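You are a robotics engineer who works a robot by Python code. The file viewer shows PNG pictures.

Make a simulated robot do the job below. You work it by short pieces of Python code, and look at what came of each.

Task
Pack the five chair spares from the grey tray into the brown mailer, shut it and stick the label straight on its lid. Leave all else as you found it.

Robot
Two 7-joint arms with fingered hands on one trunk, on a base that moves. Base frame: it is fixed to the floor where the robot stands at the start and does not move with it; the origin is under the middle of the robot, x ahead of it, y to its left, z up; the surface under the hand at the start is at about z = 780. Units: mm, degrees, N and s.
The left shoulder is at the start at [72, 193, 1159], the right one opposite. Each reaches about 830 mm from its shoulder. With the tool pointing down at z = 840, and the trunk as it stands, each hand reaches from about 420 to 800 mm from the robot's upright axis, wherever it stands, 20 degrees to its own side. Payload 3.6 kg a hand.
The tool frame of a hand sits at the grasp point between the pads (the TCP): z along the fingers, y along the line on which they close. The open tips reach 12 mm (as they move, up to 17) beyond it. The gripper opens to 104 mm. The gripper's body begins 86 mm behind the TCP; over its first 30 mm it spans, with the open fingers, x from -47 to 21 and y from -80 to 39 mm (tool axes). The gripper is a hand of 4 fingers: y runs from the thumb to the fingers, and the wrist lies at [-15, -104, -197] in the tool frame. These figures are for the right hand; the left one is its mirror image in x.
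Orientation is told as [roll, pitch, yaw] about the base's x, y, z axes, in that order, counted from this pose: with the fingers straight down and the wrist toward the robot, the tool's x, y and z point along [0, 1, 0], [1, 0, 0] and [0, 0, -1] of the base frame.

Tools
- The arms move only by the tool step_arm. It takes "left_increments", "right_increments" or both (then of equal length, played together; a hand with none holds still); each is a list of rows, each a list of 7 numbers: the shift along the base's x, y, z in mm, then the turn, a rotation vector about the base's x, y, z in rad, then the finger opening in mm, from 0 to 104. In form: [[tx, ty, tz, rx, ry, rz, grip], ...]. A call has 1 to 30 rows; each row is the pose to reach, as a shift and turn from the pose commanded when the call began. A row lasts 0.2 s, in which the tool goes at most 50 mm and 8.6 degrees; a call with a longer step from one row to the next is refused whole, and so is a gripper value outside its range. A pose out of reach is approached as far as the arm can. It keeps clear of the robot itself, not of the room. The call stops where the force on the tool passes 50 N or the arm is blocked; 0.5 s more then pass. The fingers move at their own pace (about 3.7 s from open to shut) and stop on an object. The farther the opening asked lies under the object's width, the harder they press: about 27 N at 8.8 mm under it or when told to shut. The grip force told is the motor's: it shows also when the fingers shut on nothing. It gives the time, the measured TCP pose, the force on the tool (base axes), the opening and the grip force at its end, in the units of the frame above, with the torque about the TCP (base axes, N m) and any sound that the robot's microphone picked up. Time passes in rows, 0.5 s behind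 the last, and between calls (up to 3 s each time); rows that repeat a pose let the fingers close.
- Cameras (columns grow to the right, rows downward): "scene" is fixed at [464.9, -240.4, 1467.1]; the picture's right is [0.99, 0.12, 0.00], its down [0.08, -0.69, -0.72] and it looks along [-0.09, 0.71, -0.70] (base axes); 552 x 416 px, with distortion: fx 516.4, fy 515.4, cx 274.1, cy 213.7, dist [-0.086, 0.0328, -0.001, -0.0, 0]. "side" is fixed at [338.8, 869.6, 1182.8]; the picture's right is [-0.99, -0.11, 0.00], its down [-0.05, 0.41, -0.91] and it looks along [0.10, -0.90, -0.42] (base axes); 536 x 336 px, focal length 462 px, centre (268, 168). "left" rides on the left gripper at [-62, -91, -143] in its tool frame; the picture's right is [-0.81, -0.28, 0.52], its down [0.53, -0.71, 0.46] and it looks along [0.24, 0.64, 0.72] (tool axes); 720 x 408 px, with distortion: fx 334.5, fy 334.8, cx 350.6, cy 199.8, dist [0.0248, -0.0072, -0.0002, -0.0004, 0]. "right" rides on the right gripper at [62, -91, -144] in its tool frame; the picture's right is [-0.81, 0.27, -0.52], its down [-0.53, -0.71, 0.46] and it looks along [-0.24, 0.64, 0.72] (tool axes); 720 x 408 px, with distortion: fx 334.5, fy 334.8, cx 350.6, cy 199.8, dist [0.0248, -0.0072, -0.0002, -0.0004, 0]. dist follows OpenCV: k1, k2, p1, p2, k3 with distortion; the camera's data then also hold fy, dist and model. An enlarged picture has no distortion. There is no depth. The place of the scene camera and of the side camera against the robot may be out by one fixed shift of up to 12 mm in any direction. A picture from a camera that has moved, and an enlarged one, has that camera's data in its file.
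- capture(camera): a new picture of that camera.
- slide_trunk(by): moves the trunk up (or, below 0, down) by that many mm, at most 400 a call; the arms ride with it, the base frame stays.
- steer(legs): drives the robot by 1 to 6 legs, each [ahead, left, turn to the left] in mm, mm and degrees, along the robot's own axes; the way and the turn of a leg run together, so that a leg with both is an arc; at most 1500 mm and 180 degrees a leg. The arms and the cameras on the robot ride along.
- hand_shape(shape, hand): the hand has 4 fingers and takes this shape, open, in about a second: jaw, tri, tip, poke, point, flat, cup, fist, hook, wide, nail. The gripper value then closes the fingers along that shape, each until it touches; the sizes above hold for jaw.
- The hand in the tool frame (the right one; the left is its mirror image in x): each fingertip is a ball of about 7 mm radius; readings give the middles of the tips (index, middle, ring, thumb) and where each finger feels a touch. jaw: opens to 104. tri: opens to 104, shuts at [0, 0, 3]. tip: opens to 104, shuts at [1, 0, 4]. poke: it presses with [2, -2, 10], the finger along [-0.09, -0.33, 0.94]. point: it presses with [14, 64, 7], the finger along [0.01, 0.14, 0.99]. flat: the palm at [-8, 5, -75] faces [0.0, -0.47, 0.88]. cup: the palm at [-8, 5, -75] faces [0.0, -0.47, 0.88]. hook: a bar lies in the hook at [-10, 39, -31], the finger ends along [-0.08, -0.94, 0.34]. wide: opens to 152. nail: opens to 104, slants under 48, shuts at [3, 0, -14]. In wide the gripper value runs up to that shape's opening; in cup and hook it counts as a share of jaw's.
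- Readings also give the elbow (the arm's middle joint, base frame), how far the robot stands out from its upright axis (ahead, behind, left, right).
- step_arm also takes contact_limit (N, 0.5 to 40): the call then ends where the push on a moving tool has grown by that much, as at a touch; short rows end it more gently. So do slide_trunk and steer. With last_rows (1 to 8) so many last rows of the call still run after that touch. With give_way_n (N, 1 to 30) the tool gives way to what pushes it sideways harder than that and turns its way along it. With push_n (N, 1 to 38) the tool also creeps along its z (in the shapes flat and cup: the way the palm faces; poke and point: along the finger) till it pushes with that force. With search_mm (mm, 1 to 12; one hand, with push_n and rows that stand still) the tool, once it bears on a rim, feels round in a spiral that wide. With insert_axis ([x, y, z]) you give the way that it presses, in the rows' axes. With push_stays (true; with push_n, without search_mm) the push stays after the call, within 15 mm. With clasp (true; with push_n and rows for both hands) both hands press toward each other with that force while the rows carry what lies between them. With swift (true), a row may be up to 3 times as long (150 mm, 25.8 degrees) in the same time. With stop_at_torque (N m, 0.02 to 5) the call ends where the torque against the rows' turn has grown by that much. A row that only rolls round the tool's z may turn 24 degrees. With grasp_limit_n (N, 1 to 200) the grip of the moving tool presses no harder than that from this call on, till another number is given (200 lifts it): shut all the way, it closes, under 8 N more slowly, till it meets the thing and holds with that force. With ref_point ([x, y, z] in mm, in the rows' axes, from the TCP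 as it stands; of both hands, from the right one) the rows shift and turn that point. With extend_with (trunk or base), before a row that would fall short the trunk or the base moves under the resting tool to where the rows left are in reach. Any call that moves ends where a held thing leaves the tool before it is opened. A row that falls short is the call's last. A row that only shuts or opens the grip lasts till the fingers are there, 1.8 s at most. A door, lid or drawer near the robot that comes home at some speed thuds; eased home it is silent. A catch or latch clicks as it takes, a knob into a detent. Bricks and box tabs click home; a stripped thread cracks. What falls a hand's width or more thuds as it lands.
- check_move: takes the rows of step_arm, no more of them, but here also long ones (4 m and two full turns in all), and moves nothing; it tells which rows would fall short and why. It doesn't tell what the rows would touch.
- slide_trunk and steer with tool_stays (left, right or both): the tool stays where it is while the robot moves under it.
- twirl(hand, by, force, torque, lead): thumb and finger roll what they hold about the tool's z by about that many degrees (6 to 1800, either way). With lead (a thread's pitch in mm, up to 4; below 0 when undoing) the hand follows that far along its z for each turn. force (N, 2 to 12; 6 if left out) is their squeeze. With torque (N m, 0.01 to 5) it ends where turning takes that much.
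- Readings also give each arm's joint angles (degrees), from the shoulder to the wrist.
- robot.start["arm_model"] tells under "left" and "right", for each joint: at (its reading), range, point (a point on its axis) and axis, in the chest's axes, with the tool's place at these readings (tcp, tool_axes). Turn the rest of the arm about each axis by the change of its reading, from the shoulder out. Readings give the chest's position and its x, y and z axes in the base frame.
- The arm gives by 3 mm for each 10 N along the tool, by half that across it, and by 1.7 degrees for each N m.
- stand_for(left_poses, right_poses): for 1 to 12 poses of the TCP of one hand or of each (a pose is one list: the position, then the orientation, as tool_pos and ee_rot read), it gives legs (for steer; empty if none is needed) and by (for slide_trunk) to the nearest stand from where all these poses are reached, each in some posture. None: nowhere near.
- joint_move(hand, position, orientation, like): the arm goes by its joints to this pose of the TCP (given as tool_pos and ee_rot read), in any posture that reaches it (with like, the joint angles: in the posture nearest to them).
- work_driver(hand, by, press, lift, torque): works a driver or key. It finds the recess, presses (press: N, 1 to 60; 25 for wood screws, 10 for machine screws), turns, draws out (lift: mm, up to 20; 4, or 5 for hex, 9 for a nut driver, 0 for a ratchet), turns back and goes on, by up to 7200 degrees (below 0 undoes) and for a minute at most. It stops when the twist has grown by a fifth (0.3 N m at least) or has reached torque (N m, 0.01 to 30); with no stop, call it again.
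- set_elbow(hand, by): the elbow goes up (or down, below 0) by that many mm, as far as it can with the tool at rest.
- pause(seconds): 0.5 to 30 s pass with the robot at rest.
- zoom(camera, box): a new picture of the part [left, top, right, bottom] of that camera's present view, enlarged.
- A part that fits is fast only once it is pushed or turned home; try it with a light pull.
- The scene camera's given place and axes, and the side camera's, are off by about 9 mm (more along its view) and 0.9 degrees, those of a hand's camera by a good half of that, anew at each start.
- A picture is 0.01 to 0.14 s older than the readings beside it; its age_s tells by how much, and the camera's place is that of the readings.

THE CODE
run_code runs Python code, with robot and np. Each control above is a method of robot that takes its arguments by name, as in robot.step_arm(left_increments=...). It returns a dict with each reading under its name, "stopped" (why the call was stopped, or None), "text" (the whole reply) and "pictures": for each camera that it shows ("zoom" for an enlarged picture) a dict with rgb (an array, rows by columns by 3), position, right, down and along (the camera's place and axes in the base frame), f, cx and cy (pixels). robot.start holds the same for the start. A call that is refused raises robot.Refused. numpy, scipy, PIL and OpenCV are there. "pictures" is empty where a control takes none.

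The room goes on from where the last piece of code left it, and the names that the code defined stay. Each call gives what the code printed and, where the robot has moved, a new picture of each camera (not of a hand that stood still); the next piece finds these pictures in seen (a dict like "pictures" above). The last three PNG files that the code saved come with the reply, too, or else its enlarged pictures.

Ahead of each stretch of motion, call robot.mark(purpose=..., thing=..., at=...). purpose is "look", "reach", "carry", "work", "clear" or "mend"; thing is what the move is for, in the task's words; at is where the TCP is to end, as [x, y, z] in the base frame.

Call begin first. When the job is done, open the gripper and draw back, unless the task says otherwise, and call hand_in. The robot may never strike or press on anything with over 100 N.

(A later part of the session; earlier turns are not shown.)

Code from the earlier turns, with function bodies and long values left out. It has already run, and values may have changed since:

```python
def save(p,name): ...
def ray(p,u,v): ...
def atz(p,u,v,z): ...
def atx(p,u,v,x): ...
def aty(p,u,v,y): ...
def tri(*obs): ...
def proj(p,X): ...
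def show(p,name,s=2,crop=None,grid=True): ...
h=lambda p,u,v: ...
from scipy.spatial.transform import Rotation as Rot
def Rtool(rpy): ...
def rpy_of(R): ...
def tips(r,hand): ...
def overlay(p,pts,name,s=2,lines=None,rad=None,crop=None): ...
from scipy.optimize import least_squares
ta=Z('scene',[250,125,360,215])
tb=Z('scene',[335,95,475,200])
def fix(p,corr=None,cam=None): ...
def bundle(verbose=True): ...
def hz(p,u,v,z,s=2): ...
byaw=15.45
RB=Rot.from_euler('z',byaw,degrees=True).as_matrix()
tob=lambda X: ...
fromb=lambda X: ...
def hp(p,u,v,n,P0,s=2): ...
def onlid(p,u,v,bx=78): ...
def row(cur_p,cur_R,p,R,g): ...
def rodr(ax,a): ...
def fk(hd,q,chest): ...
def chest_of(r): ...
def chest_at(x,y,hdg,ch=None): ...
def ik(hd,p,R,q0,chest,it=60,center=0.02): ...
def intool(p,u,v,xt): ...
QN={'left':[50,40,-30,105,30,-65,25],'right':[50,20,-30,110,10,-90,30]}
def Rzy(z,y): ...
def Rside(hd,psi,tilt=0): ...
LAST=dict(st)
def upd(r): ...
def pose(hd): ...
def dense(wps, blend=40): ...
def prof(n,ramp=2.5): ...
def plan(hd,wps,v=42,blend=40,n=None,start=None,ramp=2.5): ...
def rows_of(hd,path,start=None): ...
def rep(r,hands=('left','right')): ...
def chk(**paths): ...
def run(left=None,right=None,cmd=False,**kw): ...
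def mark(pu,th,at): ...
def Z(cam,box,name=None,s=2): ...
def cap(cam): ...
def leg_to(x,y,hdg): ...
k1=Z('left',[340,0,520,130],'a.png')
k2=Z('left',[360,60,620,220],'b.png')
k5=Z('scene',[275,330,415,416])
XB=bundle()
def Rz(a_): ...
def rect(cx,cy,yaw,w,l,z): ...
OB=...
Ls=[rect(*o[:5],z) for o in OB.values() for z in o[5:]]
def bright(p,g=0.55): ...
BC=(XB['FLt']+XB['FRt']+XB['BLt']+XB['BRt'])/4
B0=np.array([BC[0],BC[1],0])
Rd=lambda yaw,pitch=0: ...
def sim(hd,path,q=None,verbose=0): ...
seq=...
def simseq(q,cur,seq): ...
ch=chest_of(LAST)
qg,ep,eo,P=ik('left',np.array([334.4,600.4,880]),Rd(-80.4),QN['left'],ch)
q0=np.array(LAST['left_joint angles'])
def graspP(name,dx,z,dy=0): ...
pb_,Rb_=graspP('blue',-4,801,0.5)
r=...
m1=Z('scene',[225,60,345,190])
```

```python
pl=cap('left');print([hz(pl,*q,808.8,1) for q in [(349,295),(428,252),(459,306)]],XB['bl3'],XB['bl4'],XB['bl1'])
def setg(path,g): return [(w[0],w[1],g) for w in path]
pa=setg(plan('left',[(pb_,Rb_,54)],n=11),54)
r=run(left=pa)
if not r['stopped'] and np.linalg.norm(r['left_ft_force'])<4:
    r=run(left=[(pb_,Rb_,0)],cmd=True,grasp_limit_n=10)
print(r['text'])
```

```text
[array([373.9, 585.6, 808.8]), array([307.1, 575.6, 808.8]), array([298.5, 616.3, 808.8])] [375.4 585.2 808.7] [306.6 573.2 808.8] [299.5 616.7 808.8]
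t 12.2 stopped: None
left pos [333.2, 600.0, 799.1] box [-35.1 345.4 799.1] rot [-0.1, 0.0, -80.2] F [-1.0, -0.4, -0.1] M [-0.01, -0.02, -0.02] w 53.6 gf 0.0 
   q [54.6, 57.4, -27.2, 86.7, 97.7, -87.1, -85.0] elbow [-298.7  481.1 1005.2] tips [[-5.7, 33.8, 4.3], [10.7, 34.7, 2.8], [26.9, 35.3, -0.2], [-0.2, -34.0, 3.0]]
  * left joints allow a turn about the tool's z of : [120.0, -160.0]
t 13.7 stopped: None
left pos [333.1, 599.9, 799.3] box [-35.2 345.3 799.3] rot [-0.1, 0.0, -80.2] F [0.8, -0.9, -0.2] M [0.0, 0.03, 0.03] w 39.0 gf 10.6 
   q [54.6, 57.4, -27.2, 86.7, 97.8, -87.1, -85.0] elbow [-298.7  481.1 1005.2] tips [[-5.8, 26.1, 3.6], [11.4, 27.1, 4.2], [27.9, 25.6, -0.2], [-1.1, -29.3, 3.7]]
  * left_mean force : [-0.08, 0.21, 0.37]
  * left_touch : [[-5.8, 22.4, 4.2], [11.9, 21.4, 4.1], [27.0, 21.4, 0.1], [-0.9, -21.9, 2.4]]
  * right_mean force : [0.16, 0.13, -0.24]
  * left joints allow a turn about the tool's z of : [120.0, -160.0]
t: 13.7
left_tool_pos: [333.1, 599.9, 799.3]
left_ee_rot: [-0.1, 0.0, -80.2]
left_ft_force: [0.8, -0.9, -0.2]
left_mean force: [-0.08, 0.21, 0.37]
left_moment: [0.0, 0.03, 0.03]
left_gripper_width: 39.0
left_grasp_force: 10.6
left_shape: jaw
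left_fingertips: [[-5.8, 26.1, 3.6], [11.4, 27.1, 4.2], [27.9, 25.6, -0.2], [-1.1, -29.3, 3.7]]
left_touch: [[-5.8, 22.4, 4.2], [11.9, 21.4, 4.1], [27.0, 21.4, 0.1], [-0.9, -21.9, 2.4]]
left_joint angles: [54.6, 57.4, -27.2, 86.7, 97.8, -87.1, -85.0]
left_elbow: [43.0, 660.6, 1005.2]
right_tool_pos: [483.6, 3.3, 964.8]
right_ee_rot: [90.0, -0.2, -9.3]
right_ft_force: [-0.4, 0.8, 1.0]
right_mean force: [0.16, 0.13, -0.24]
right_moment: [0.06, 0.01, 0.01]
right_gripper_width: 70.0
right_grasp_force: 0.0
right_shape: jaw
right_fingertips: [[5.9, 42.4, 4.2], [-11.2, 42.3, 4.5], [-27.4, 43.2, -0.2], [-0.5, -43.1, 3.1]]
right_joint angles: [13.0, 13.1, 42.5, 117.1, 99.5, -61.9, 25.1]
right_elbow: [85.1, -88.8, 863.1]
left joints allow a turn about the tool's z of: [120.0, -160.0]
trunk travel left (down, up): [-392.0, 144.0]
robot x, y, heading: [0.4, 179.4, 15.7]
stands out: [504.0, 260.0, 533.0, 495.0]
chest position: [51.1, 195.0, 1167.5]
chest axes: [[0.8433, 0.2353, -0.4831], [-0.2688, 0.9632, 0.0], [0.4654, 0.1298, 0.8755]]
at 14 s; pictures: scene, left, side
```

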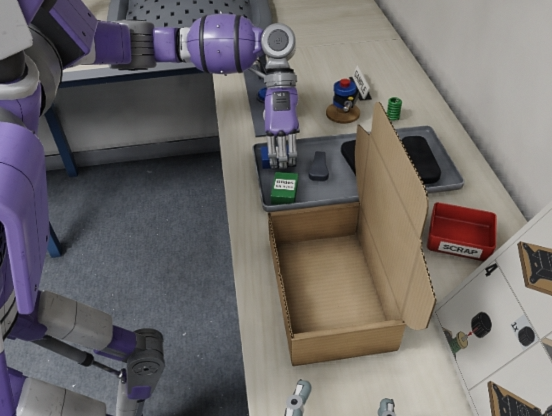

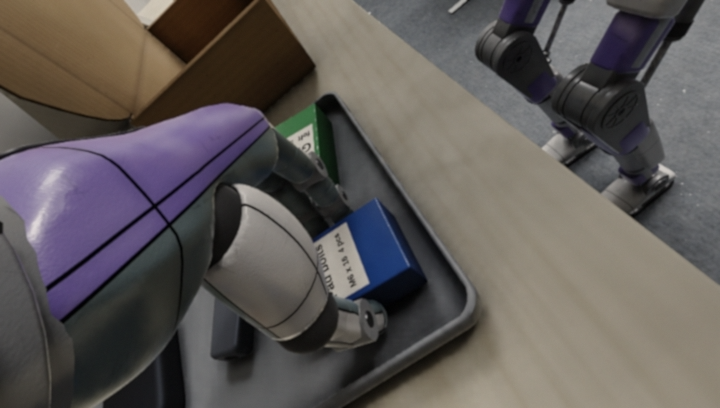

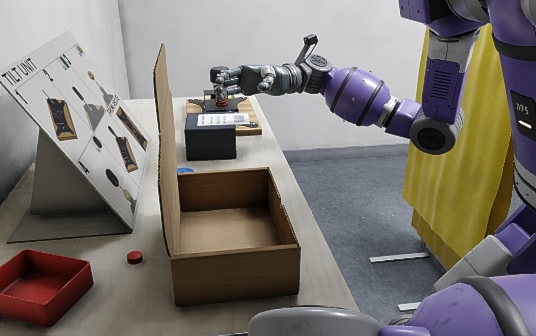

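```python
Rp=Rd(byaw-90)
tgt=fromb([-8,66,800]);mark('carry','chair spare: blue box of pad bolts',tgt)
p0,Rc=pose('left')
pa=plan('left',[(p0+[0,0,75],Rc,0),(fromb([-12,190,900]),Rp,0),(fromb([-8,63,900]),Rp,0),(fromb([-8,65,810]),Rp,0)],v=38,blend=28)
if chk(left=pa):
    r=run(left=pa)
    if not r['stopped']:
        r=run(left=plan('left',[(fromb([-8,66,796]),Rp,0)],n=5,ramp=0.5),contact_limit=2.5)
m1=Z('scene',[255,150,375,290],'a.png')
```

```text
{'left': 15} ['every row is in reach']
t 17.1 stopped: None
left pos [435.0, 336.8, 809.0] box [ -7.1  64.6 809. ] rot [0.1, 0.1, -74.7] F [0.4, 0.2, -0.7] M [0.03, 0.02, 0.02] w 39.3 gf 9.5 
   q [67.5, 29.4, -46.3, 98.6, 73.2, -77.6, -43.6] elbow [-205.6  358.5  952.9] tips [[-5.0, 26.2, 4.6], [10.8, 25.4, 4.2], [27.9, 25.6, -0.2], [0.1, -29.1, 2.8]]
  * left_touch : [[-6.3, 20.9, 4.0], [10.5, 21.5, 3.2], [28.3, 21.2, 0.5], [0.1, -23.1, 3.3]]
  * left joints allow a turn about the tool's z of : [150.0, -150.0]
t 18.4 stopped: None
left pos [432.8, 338.6, 798.7] box [ -8.7  66.9 798.7] rot [0.1, 0.0, -74.6] F [1.3, 0.0, 0.9] M [-0.04, 0.01, 0.02] w 39.3 gf 10.1 
   q [66.5, 29.5, -46.6, 98.0, 72.7, -76.5, -44.7] elbow [-209.5  357.   945.7] tips [[-5.0, 26.2, 4.6], [10.8, 25.4, 4.2], [27.9, 25.6, -0.2], [0.1, -29.1, 2.8]]
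  * left_touch : [[-6.0, 20.9, 3.7], [11.7, 21.0, 4.4], [27.4, 20.7, -0.6], [-0.3, -23.2, 3.2]]
  * left joints allow a turn about the tool's z of : [150.0, -150.0]
at 18 s; pictures: scene, left, side, a.png
```

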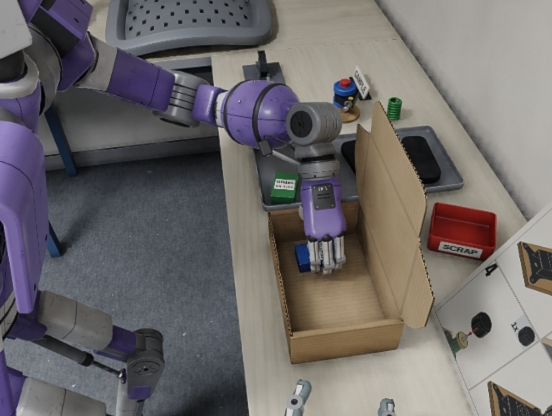

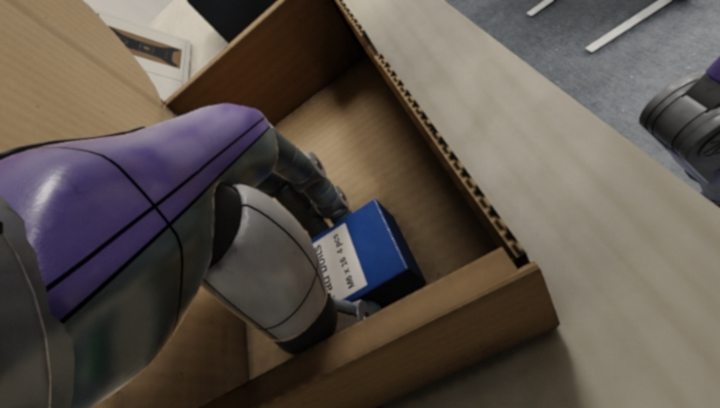

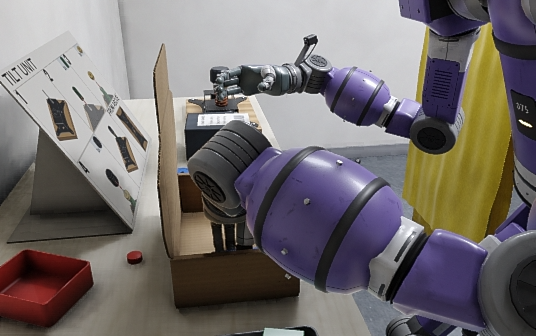

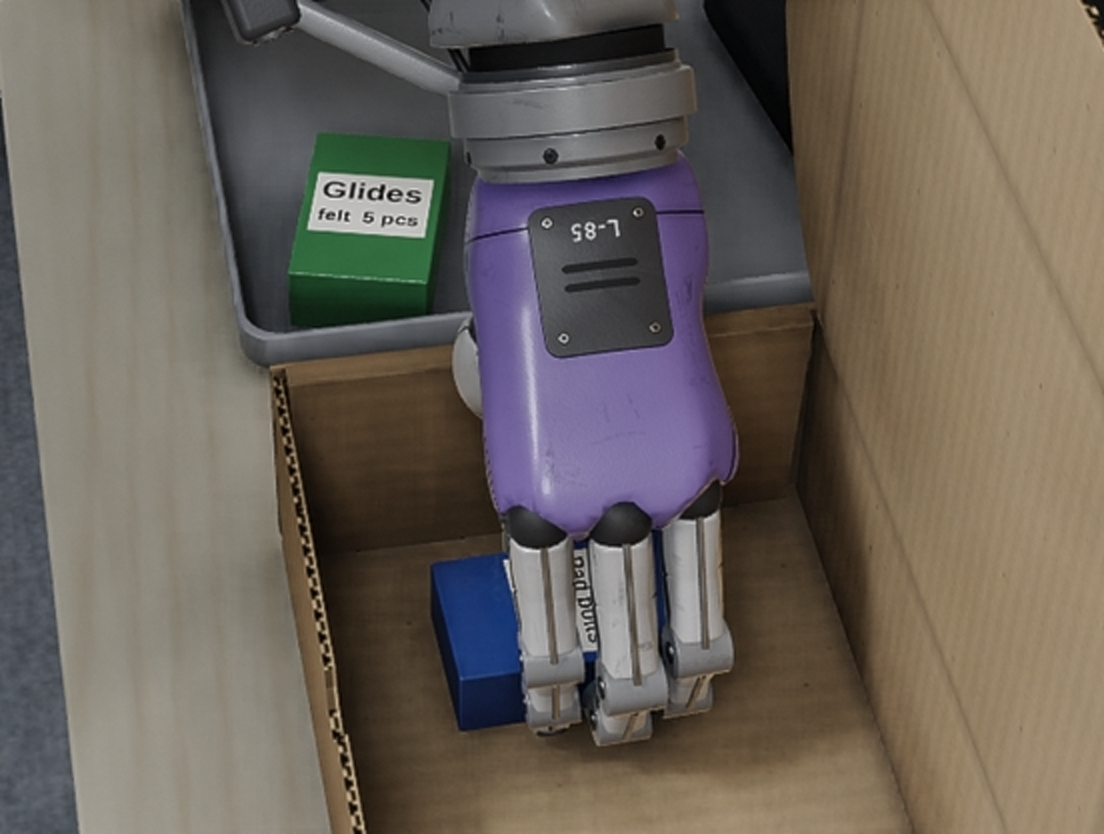

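```python
def boxlines():
    L=[[fromb([x,y,z]) for x,y in [(-80,-124.3),(80,-124.3),(80,124.3),(-80,124.3),(-80,-124.3)]] for z in (783,856.4)]
    L+=[[fromb([-77,y,856.4]),fromb([77,y,856.4])] for y in (-115,115)]
    return L
m2=Z('scene',[275,280,415,380]);overlay(fix(m2),None,'a.png',lines=boxlines())
m3=Z('left',[240,180,570,380]);overlay(fix(m3),None,'b.png',lines=boxlines())
```

```text
at 18 s; pictures: a.png, b.png
```

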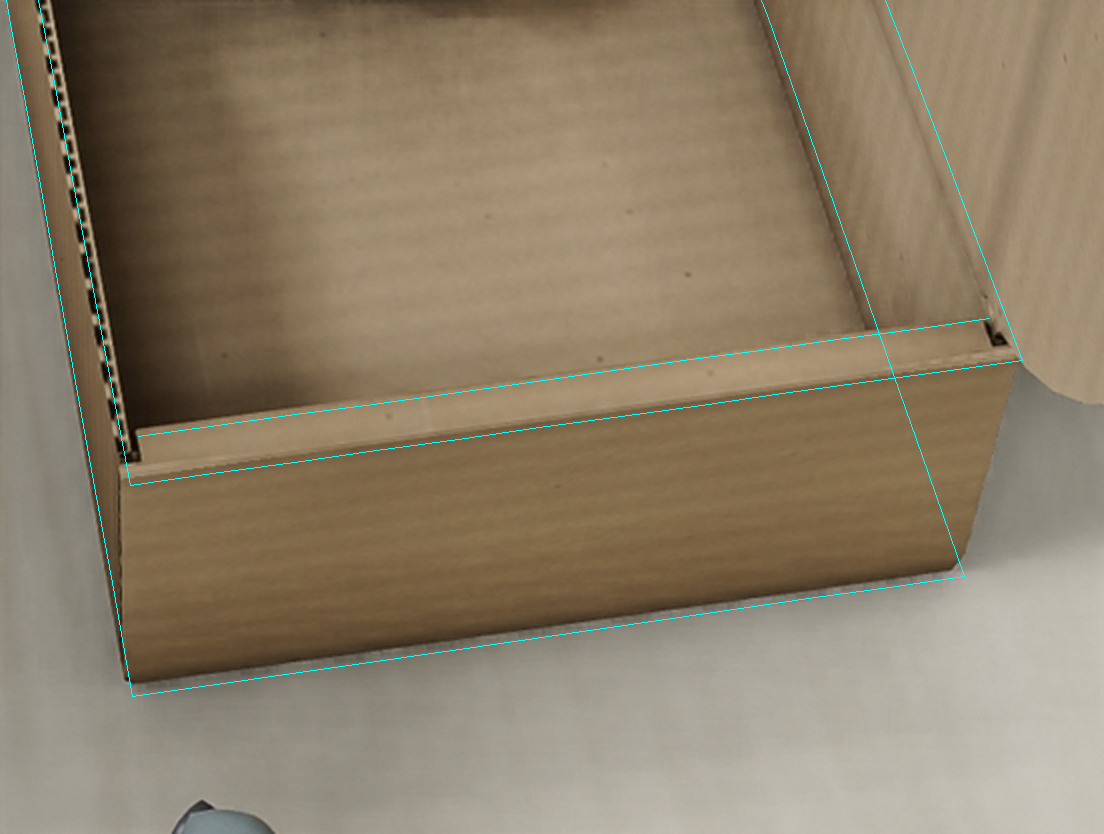

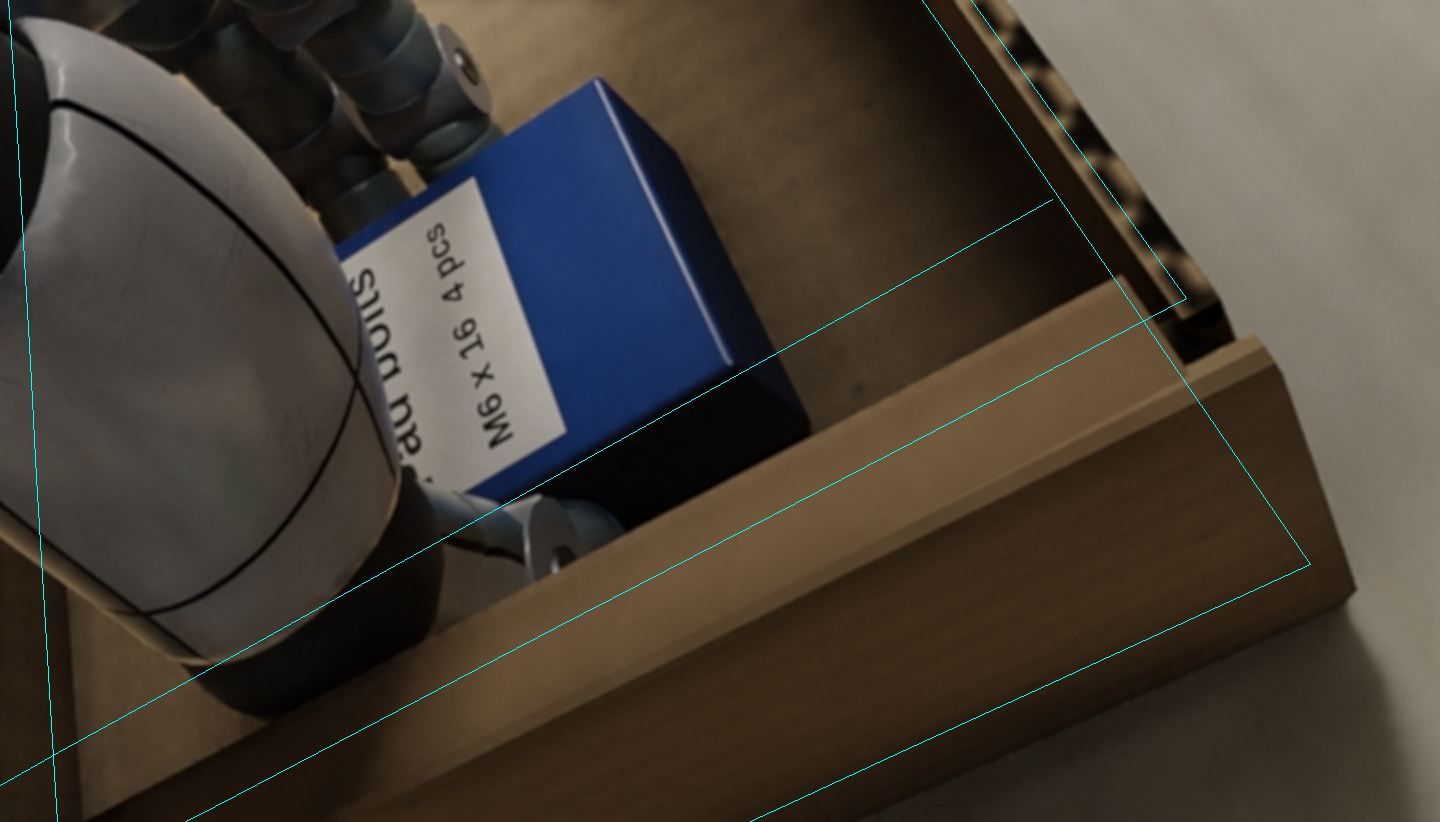

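```python
def fitbox(obs,apply=True):
    # obs: list of (local xyz, (p,u,v))
    global B0,RB,byaw
    def res(x):
        R=Rz(x[2]);o=[]
        for X,(p,u,v) in obs:
            q=fix(p);P=R@np.array(X,float)+[x[0],x[1],0];o.append((proj(q,P)[0]-[u,v])*((P-q['position'])@q['along'])/q['f'])
        return np.concatenate(o)
    s=least_squares(res,[B0[0],B0[1],byaw]);print('box',s.x.round(2),'res',s.fun)
    if apply: B0=np.array([s.x[0],s.x[1],0]);byaw=s.x[2];RB=Rz(byaw)
B00=B0.copy();byaw0=byaw
LOC={'FRt':tob(hz(k5,128,140,856.4)),'FRb':tob(hz(k5,132,356,783)),'BRb':tob(hz(k5,957,239,783)),'FLt':tob(hz(ta,206,812,856.4)),'BLt':tob(hz(ta,1055,708,856.4))};print(LOC)
fitbox([(LOC['FRt'],h(m2,120,466)),(LOC['FRb'],h(m2,125,682)),(LOC['BRb'],h(m2,951,570)),(LOC['FLt'],h(m1,270,366)),(LOC['BLt'],h(m1,814,302))])
print([tob(hz(m3,*q,z)) for q in [(1253,336),(1122,274),(82,818)] for z in (856.4,859)],tob(hz(m3,1357,590,783)))
p0,Rc=pose('left'); BLUE=p0+Rc[:,0]*4
mark('clear','chair spare: blue box of pad bolts',p0+[0,0,85])
dy=Rc[:,1]
r=run(left=[(p0+dy*0.7,Rc,52),(p0+dy*1.5,Rc,52)])
pg_,Rg_=graspP('green',-4,800,0.5)
mark('reach','chair spare: green box of glides',pg_)
pa=plan('left',[(p0+dy*1.5+[0,0,90],Rc,55),(fromb([-25,170,892]),Rd(-25),55),(pg_+[0,0,70],Rg_,55),(pg_,Rg_,55)],v=38,blend=25)
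if chk(left=pa):
    sim('left',pa,verbose=2)
```

```text
{'FRt': array([ -80.1, -123.5,  856.4]), 'FRb': array([ -80. , -124.7,  783. ]), 'BRb': array([  79.1, -125.1,  783. ]), 'FLt': array([-80.1, 124.5, 856.4]), 'BLt': array([ 79.3, 125.1, 856.4])}
box [458.  278.9  15.2] res [-0.   0.1 -0.1  0.3  0.2  0.1 -0.1 -0.2  0.1 -0.4]
[array([-82. , 124.8, 856.4]), array([-81.8, 125.7, 859. ]), array([-78.2, 118.2, 856.4]), array([-78. , 119.3, 859. ]), array([  4.8, 117.9, 856.4]), array([  2.3, 119. , 859. ])] [-82.4 124.8 783. ]
t 20.1 stopped: None
left pos [433.0, 336.5, 798.0] box [ -9.1  62.1 798. ] rot [0.1, 0.0, -74.6] F [-0.4, -0.7, -0.6] M [0.02, 0.05, -0.06] w 52.3 gf 0.1 
   q [66.6, 29.2, -46.7, 97.6, 72.6, -76.5, -44.8] elbow [-215.1  350.7  944.8] tips [[-6.2, 33.0, 4.9], [11.2, 32.5, 3.9], [27.9, 34.4, -0.4], [-0.5, -35.1, 3.0]]
  * left joints allow a turn about the tool's z of : [150.0, -150.0]
{'left': 18} ['every row is in reach']
    [ -9.  62. 806.] [ 67.  30. -47.  99.  73. -77. -43.] 0 elbow [-207.  356.  952.] wrist [   5.  167. 1003.]
    [ -9.  63. 866.] [ 74.  31. -46. 104.  77. -81. -37.] 0 elbow [-189.  363.  976.] wrist [   5.  167. 1064.]
    [-12.  83. 889.] [ 74.  36. -45. 110.  76. -80. -26.] 0 elbow [-198.  389.  988.] wrist [ -14.  188. 1087.]
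    [-16. 111. 890.] [ 70.  43. -43. 117.  71. -76. -13.] 0 elbow [-223.  419.  993.] wrist [ -42.  213. 1087.]
    [-20. 139. 891.] [ 67.  49. -41. 123.  65. -73.   1.] 0 elbow [-247.  443. 1000.] wrist [ -69.  233. 1088.]
    [-25. 168. 891.] [ 63.  54. -39. 129.  58. -72.  15.] 0 elbow [-270.  463. 1009.] wrist [ -93.  248. 1089.]
    [-30. 203. 881.] [ 57.  60. -36. 132.  50. -71.  28.] 0 elbow [-298.  481. 1020.] wrist [-115.  265. 1079.]
    [-34. 235. 864.] [ 50.  64. -34. 134.  43. -69.  40.] 0 elbow [-322.  493. 1028.] wrist [-130.  279. 1061.]
    [-35. 237. 808.] [ 44.  62. -38. 129.  34. -63.  40.] 0 elbow [-334.  486. 1009.] wrist [-131.  280. 1005.]
    [-35. 237. 800.] [ 44.  62. -38. 128.  33. -62.  40.] 0 elbow [-335.  485. 1007.] wrist [-131.  280.  997.]
at 20 s; pictures: scene, left, side
```

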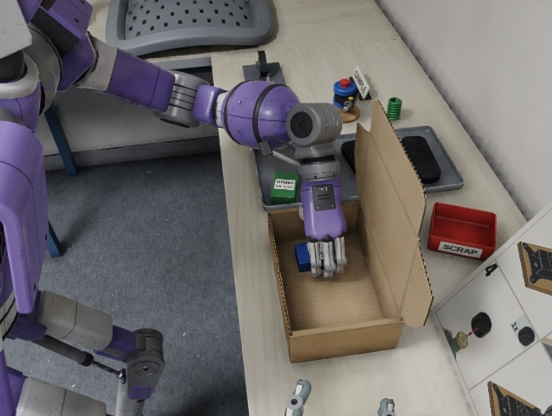

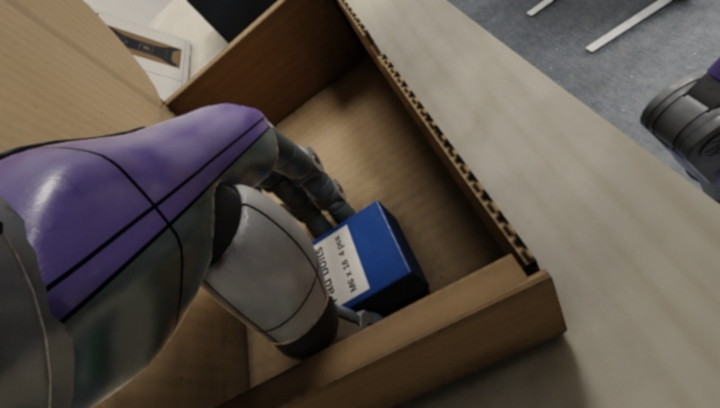

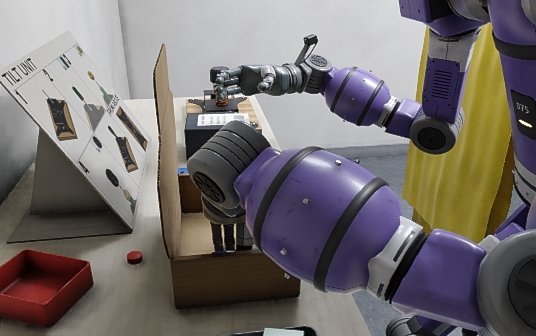

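```python
pg_,Rg_=graspP('green',-2.5,800,1.0)
mark('reach','chair spare: green box of glides',pg_)
p0,Rc=pose('left')
pa=plan('left',[(p0+[0,0,92],Rc,52),(fromb([-25,170,892]),Rd(-25),52),(pg_+[0,0,70],Rg_,52),(pg_+[0,0,24],Rg_,52)],v=40,blend=25)
r=run(left=pa)
m2=Z('scene',[255,160,415,380],'a.png');m3=Z('left',[270,180,470,380]);overlay(fix(m3),None,'b.png',lines=[rect(*OB['green'][:5],808.6)])
```

```text
t 23.9 stopped: None
left pos [362.8, 499.4, 824.4] box [-34.3 237.7 824.4] rot [-0.2, 0.0, -0.1] F [-0.4, -0.4, -0.3] M [0.0, 0.0, -0.01] w 52.3 gf 0.0 
   q [37.6, 55.8, -24.6, 129.8, 36.5, -69.6, 32.3] elbow [-347.6  469.2  980.5] tips [[-6.2, 33.0, 4.9], [11.2, 32.5, 3.9], [27.9, 34.4, -0.4], [-0.5, -35.1, 3.0]]
  * left joints allow a turn about the tool's z of : [220.0, -60.0]
at 24 s; pictures: scene, left, side, a.png, b.png
```

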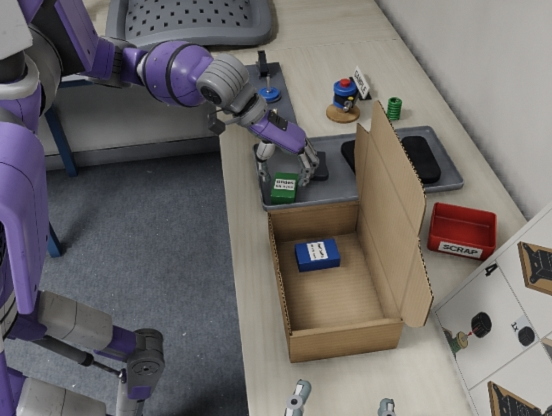

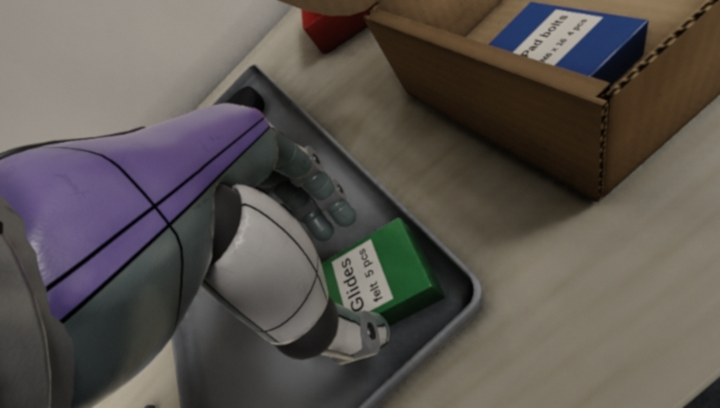

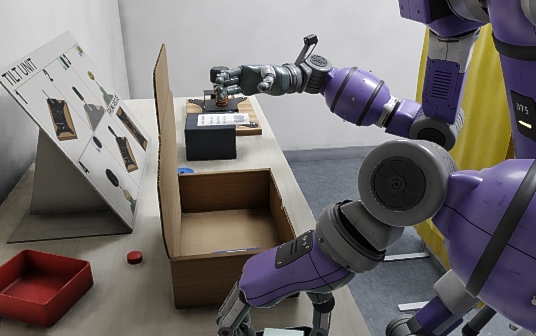

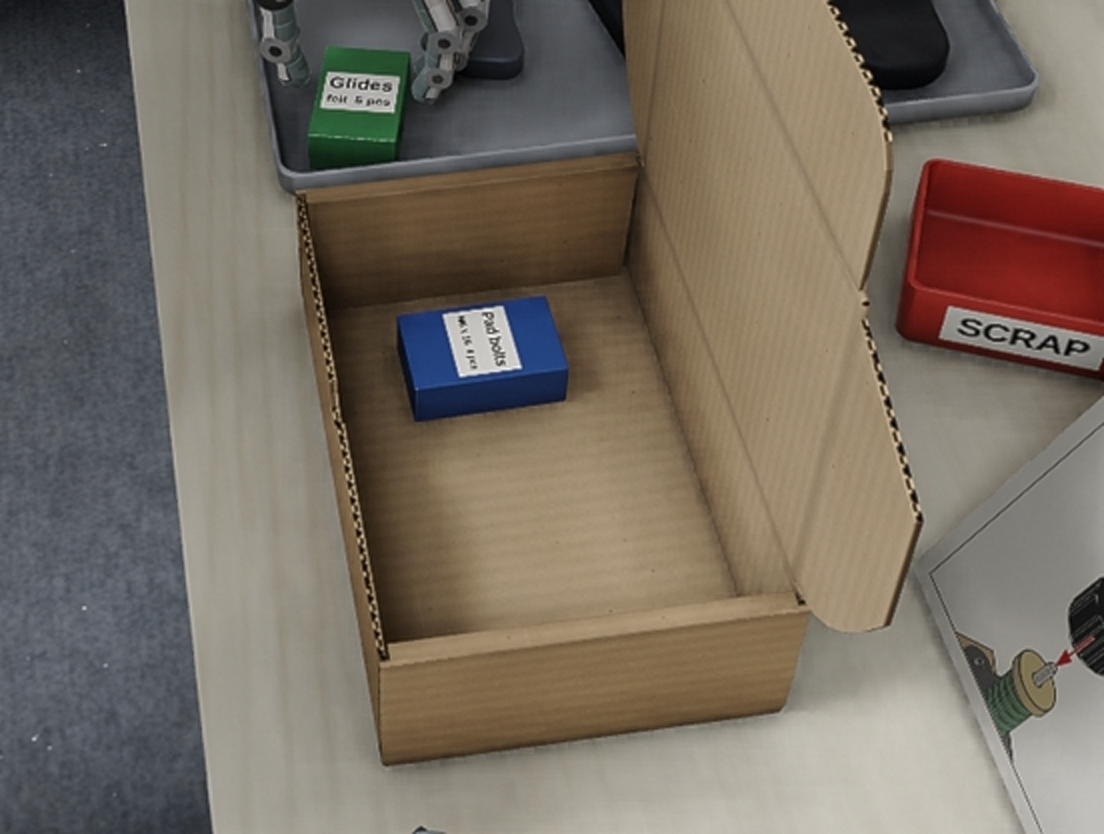

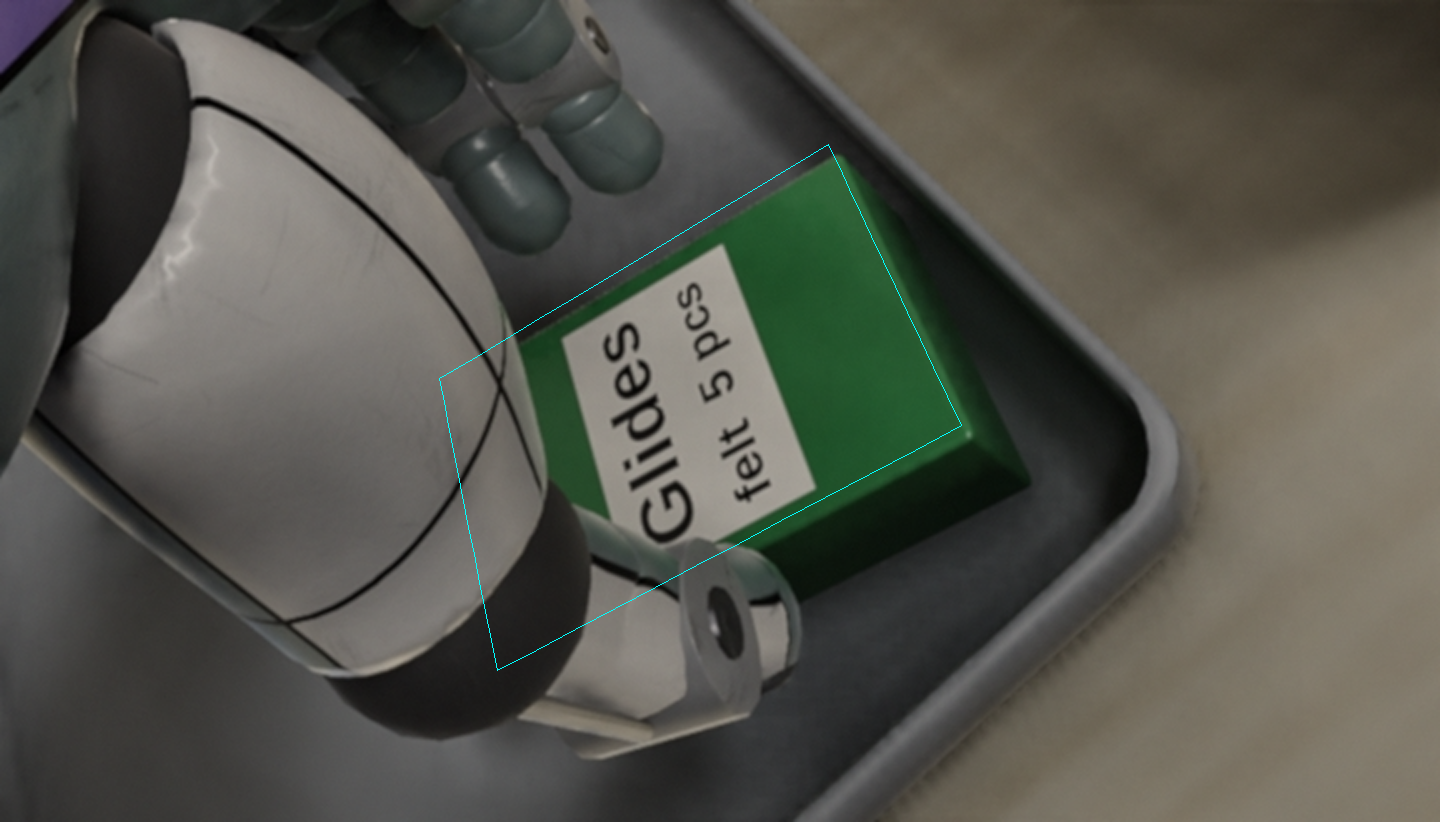

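```python
fitbox([(LOC['FRt'],h(m2,379,661)),(LOC['FRb'],h(m2,382,765)),(LOC['BRb'],h(m2,779,712)),(LOC['FLt'],h(m2,296,191)),(LOC['BLt'],h(m2,636,151))])
bc=np.array([hz(m2,*q,808.5) for q in [(397,316),(545,295),(567,369),(413,391)]]);print(tob(bc),tob(BLUE));BLUE=bc.mean(0)
pg_=pg_+[-0.6,0,-1]
r=run(left=plan('left',[(pg_,Rg_,52)],n=3))
if not r['stopped'] and np.linalg.norm(r['left_ft_force'])<4:
    r=run(left=[(pg_,Rg_,0)],cmd=True)
    if 35<r['left_gripper_width']<46:
        p0,Rc=pose('left'); Rp=Rd(byaw-90); bb=tob(BLUE)
        tgt=fromb([bb[0]-3.5,bb[1]+0.5,p0[2]+24]);mark('carry','chair spare: green box of glides',tgt)
        pa=plan('left',[(p0+[0,0,92],Rc,0),(fromb([-25,170,900]),Rd(-25),0),(np.r_[tgt[:2],895],Rp,0),(tgt+[0,0,7],Rp,0)],v=40,blend=25)
        if chk(left=pa):
            r=run(left=pa)
            if not r['stopped']:
                r=run(left=plan('left',[(tgt-[0,0,4],Rp,0)],n=4,ramp=0.5),contact_limit=2)
m1=Z('scene',[255,150,375,290],'a.png')
```

```text
box [456.8 280.7  15.1] res [ 0.1  0.2 -0.1  0.4 -0.  -0.  -0.6 -0.3  0.7 -0.6]
[[-39.8  83.9 808.5]
 [ 29.8  85.8 808.5]
 [ 29.8  40.6 808.5]
 [-40.   38.9 808.5]] [ -4.   62.1 798.7]
t 24.7 stopped: None
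left pos [363.8, 501.6, 798.5] box [-32.1 237.5 798.5] rot [0.3, 0.0, -0.1] F [-0.5, 0.3, 0.5] M [-0.03, -0.02, 0.04] w 52.3 gf 0.1 
   q [35.5, 54.4, -26.1, 127.1, 33.1, -66.4, 31.4] elbow [-353.7  462.6  968.9] tips [[-6.2, 33.0, 4.9], [11.2, 32.5, 3.9], [27.9, 34.4, -0.4], [-0.5, -35.1, 3.0]]
  * left joints allow a turn about the tool's z of : [220.0, -110.0]
t 26.0 stopped: None
left pos [364.1, 501.6, 798.9] box [-31.8 237.4 798.9] rot [0.3, 0.0, -0.1] F [0.6, -0.1, -0.4] M [0.01, -0.01, 0.02] w 38.9 gf 10.4 
   q [35.5, 54.4, -26.0, 127.2, 33.0, -66.4, 31.4] elbow [-353.7  462.6  968.9] tips [[-6.3, 25.8, 4.5], [11.6, 26.0, 4.3], [28.1, 25.5, -0.2], [-1.1, -29.1, 3.2]]
  * left_mean force : [-0.21, 0.05, 0.13]
  * left_touch : [[-6.0, 21.6, 4.1], [10.8, 21.1, 2.8], [27.7, 20.1, -0.8], [-1.7, -23.0, 3.2]]
  * right_mean force : [0.08, 0.05, 0.26]
  * left joints allow a turn about the tool's z of : [220.0, -110.0]
{'left': 18} ['every row is in reach']
t 30.1 stopped: None
left pos [430.8, 338.2, 829.8] box [-10.1  62.3 829.8] rot [-0.3, 0.3, -74.7] F [0.1, 0.3, 0.2] M [0.05, 0.03, -0.01] w 38.7 gf 10.1 
   q [69.4, 30.4, -46.1, 101.1, 74.9, -79.6, -40.9] elbow [-200.7  357.4  961.9] tips [[-6.3, 25.8, 4.5], [11.2, 25.8, 4.3], [26.9, 26.2, -0.3], [-1.1, -29.1, 3.2]]
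  * left_touch : [[-5.8, 21.2, 3.9], [10.2, 20.8, 4.0], [26.7, 20.4, 0.0], [-1.3, -24.2, 3.3]]
  * left joints allow a turn about the tool's z of : [150.0, -150.0]
t 31.6 stopped: stopped in row 4 (left hand): the force on the tool changed by as much as was asked; the commanded pose now lies on the row's line, as far along as the tool got
left pos [433.3, 337.7, 821.0] box [ -7.8  61.1 821. ] rot [0.1, -0.3, -75.2] F [-0.6, -0.9, 1.5] M [-0.01, -0.03, 0.04] w 39.3 gf 10.1 
   q [68.8, 30.3, -46.2, 100.0, 74.8, -78.5, -42.9] elbow [-203.4  357.8  958. ] tips [[-6.3, 25.8, 4.5], [11.2, 25.8, 4.3], [26.9, 26.2, -0.3], [-0.3, -29.3, 3.2]]
  * left_touch : [[-6.4, 20.8, 3.5], [10.6, 20.7, 4.2], [26.7, 20.1, 0.1], [0.1, -24.4, 2.6]]
  * left joints allow a turn about the tool's z of : [150.0, -150.0]
  * stopped in row 4 (left hand) : the force on the tool changed by as much as was asked; the commanded pose now lies on the row's line, as far along as the tool got
at 32 s; pictures: scene, left, side, a.png
```

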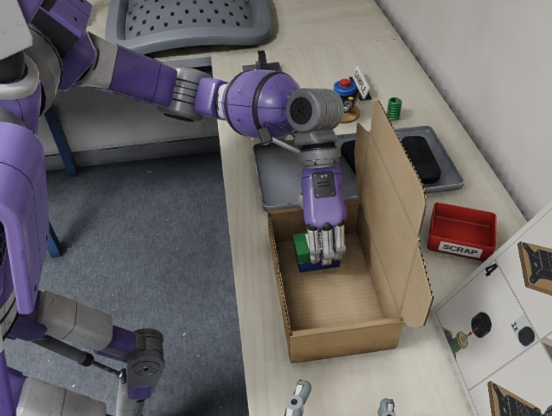

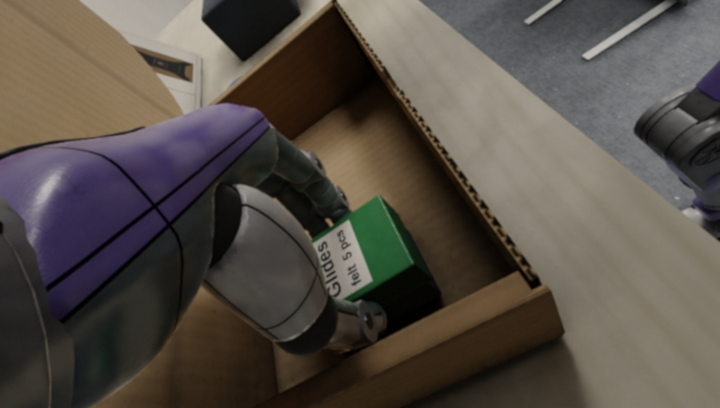

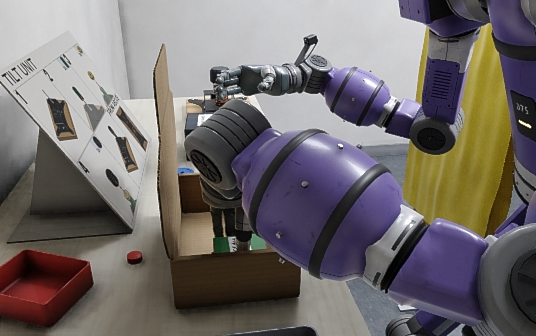

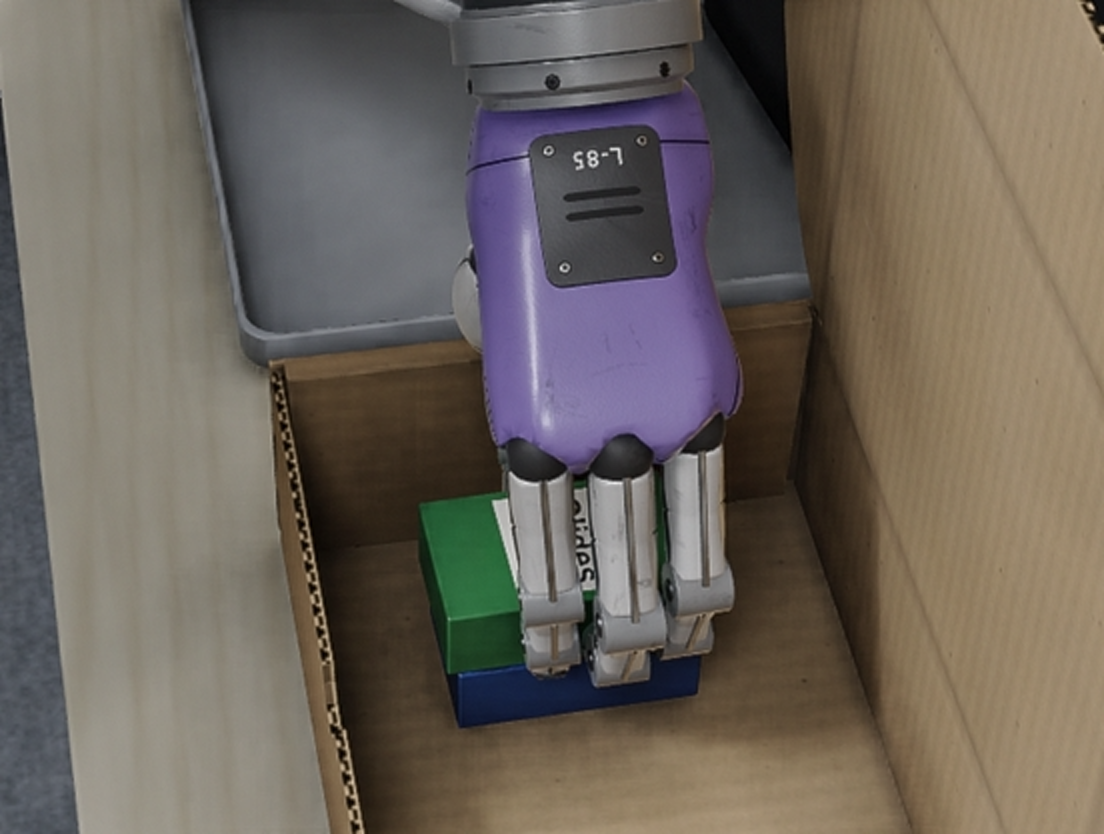

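```python
p0,Rc=pose('left')
mark('clear','chair spare: green box of glides',p0+[0,0,65])
r=run(left=[(p0,Rc,52)])
pp_,Rq_=graspP('pad1',-4,797.5,0);print(tob(pp_))
mark('reach','chair spare: first arm pad',pp_)
p0,Rc=pose('left')
pa=plan('left',[(p0+[0,0,72],Rc,52),(fromb([-15,170,895]),Rd(-30),70),(fromb([40,290,885]),Rd(8),70),(pp_+[0,0,65],Rq_,70),(pp_+[0,0,20],Rq_,70)],v=42,blend=30)
if chk(left=pa): r=run(left=pa)
m3=Z('left',[230,130,520,408]);overlay(bright(fix(m3)),None,'b.png',lines=[rect(*OB['pad1'][:5],z) for z in (783.5,801.5)])
```

```text
t 32.7 stopped: None
left pos [433.3, 337.8, 820.7] box [ -7.8  61.2 820.7] rot [0.0, -0.2, -75.2] F [0.7, -0.1, 0.3] M [-0.01, -0.01, 0.01] w 50.6 gf 0.2 
   q [68.7, 30.3, -46.2, 99.9, 74.8, -78.5, -42.9] elbow [-203.4  357.8  958. ] tips [[-6.0, 33.1, 4.2], [10.4, 32.8, 3.3], [27.2, 33.8, 1.0], [0.5, -33.7, 3.2]]
  * left_mean force : [0.2, -0.06, 0.42]
  * right_mean force : [-0.04, 0.07, -0.19]
  * left joints allow a turn about the tool's z of : [150.0, -150.0]
[140.7 291.  797.5]
{'left': 20} ['every row is in reach']
t 37.1 stopped: None
left pos [516.2, 601.1, 818.9] box [141.  293.7 818.9] rot [0.1, 0.1, 24.1] F [-0.7, 0.4, -0.5] M [-0.01, -0.02, -0.02] w 69.9 gf 0.1 
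   q [63.9, 37.1, -30.9, 91.2, 27.4, -73.9, 34.6] elbow [-232.4  396.8  959.8] tips [[-6.0, 41.7, 4.4], [10.9, 42.4, 4.0], [27.8, 42.0, 0.7], [0.1, -42.9, 3.2]]
  * left joints allow a turn about the tool's z of : [100.0, -110.0]
at 37 s; pictures: scene, left, side, b.png
```

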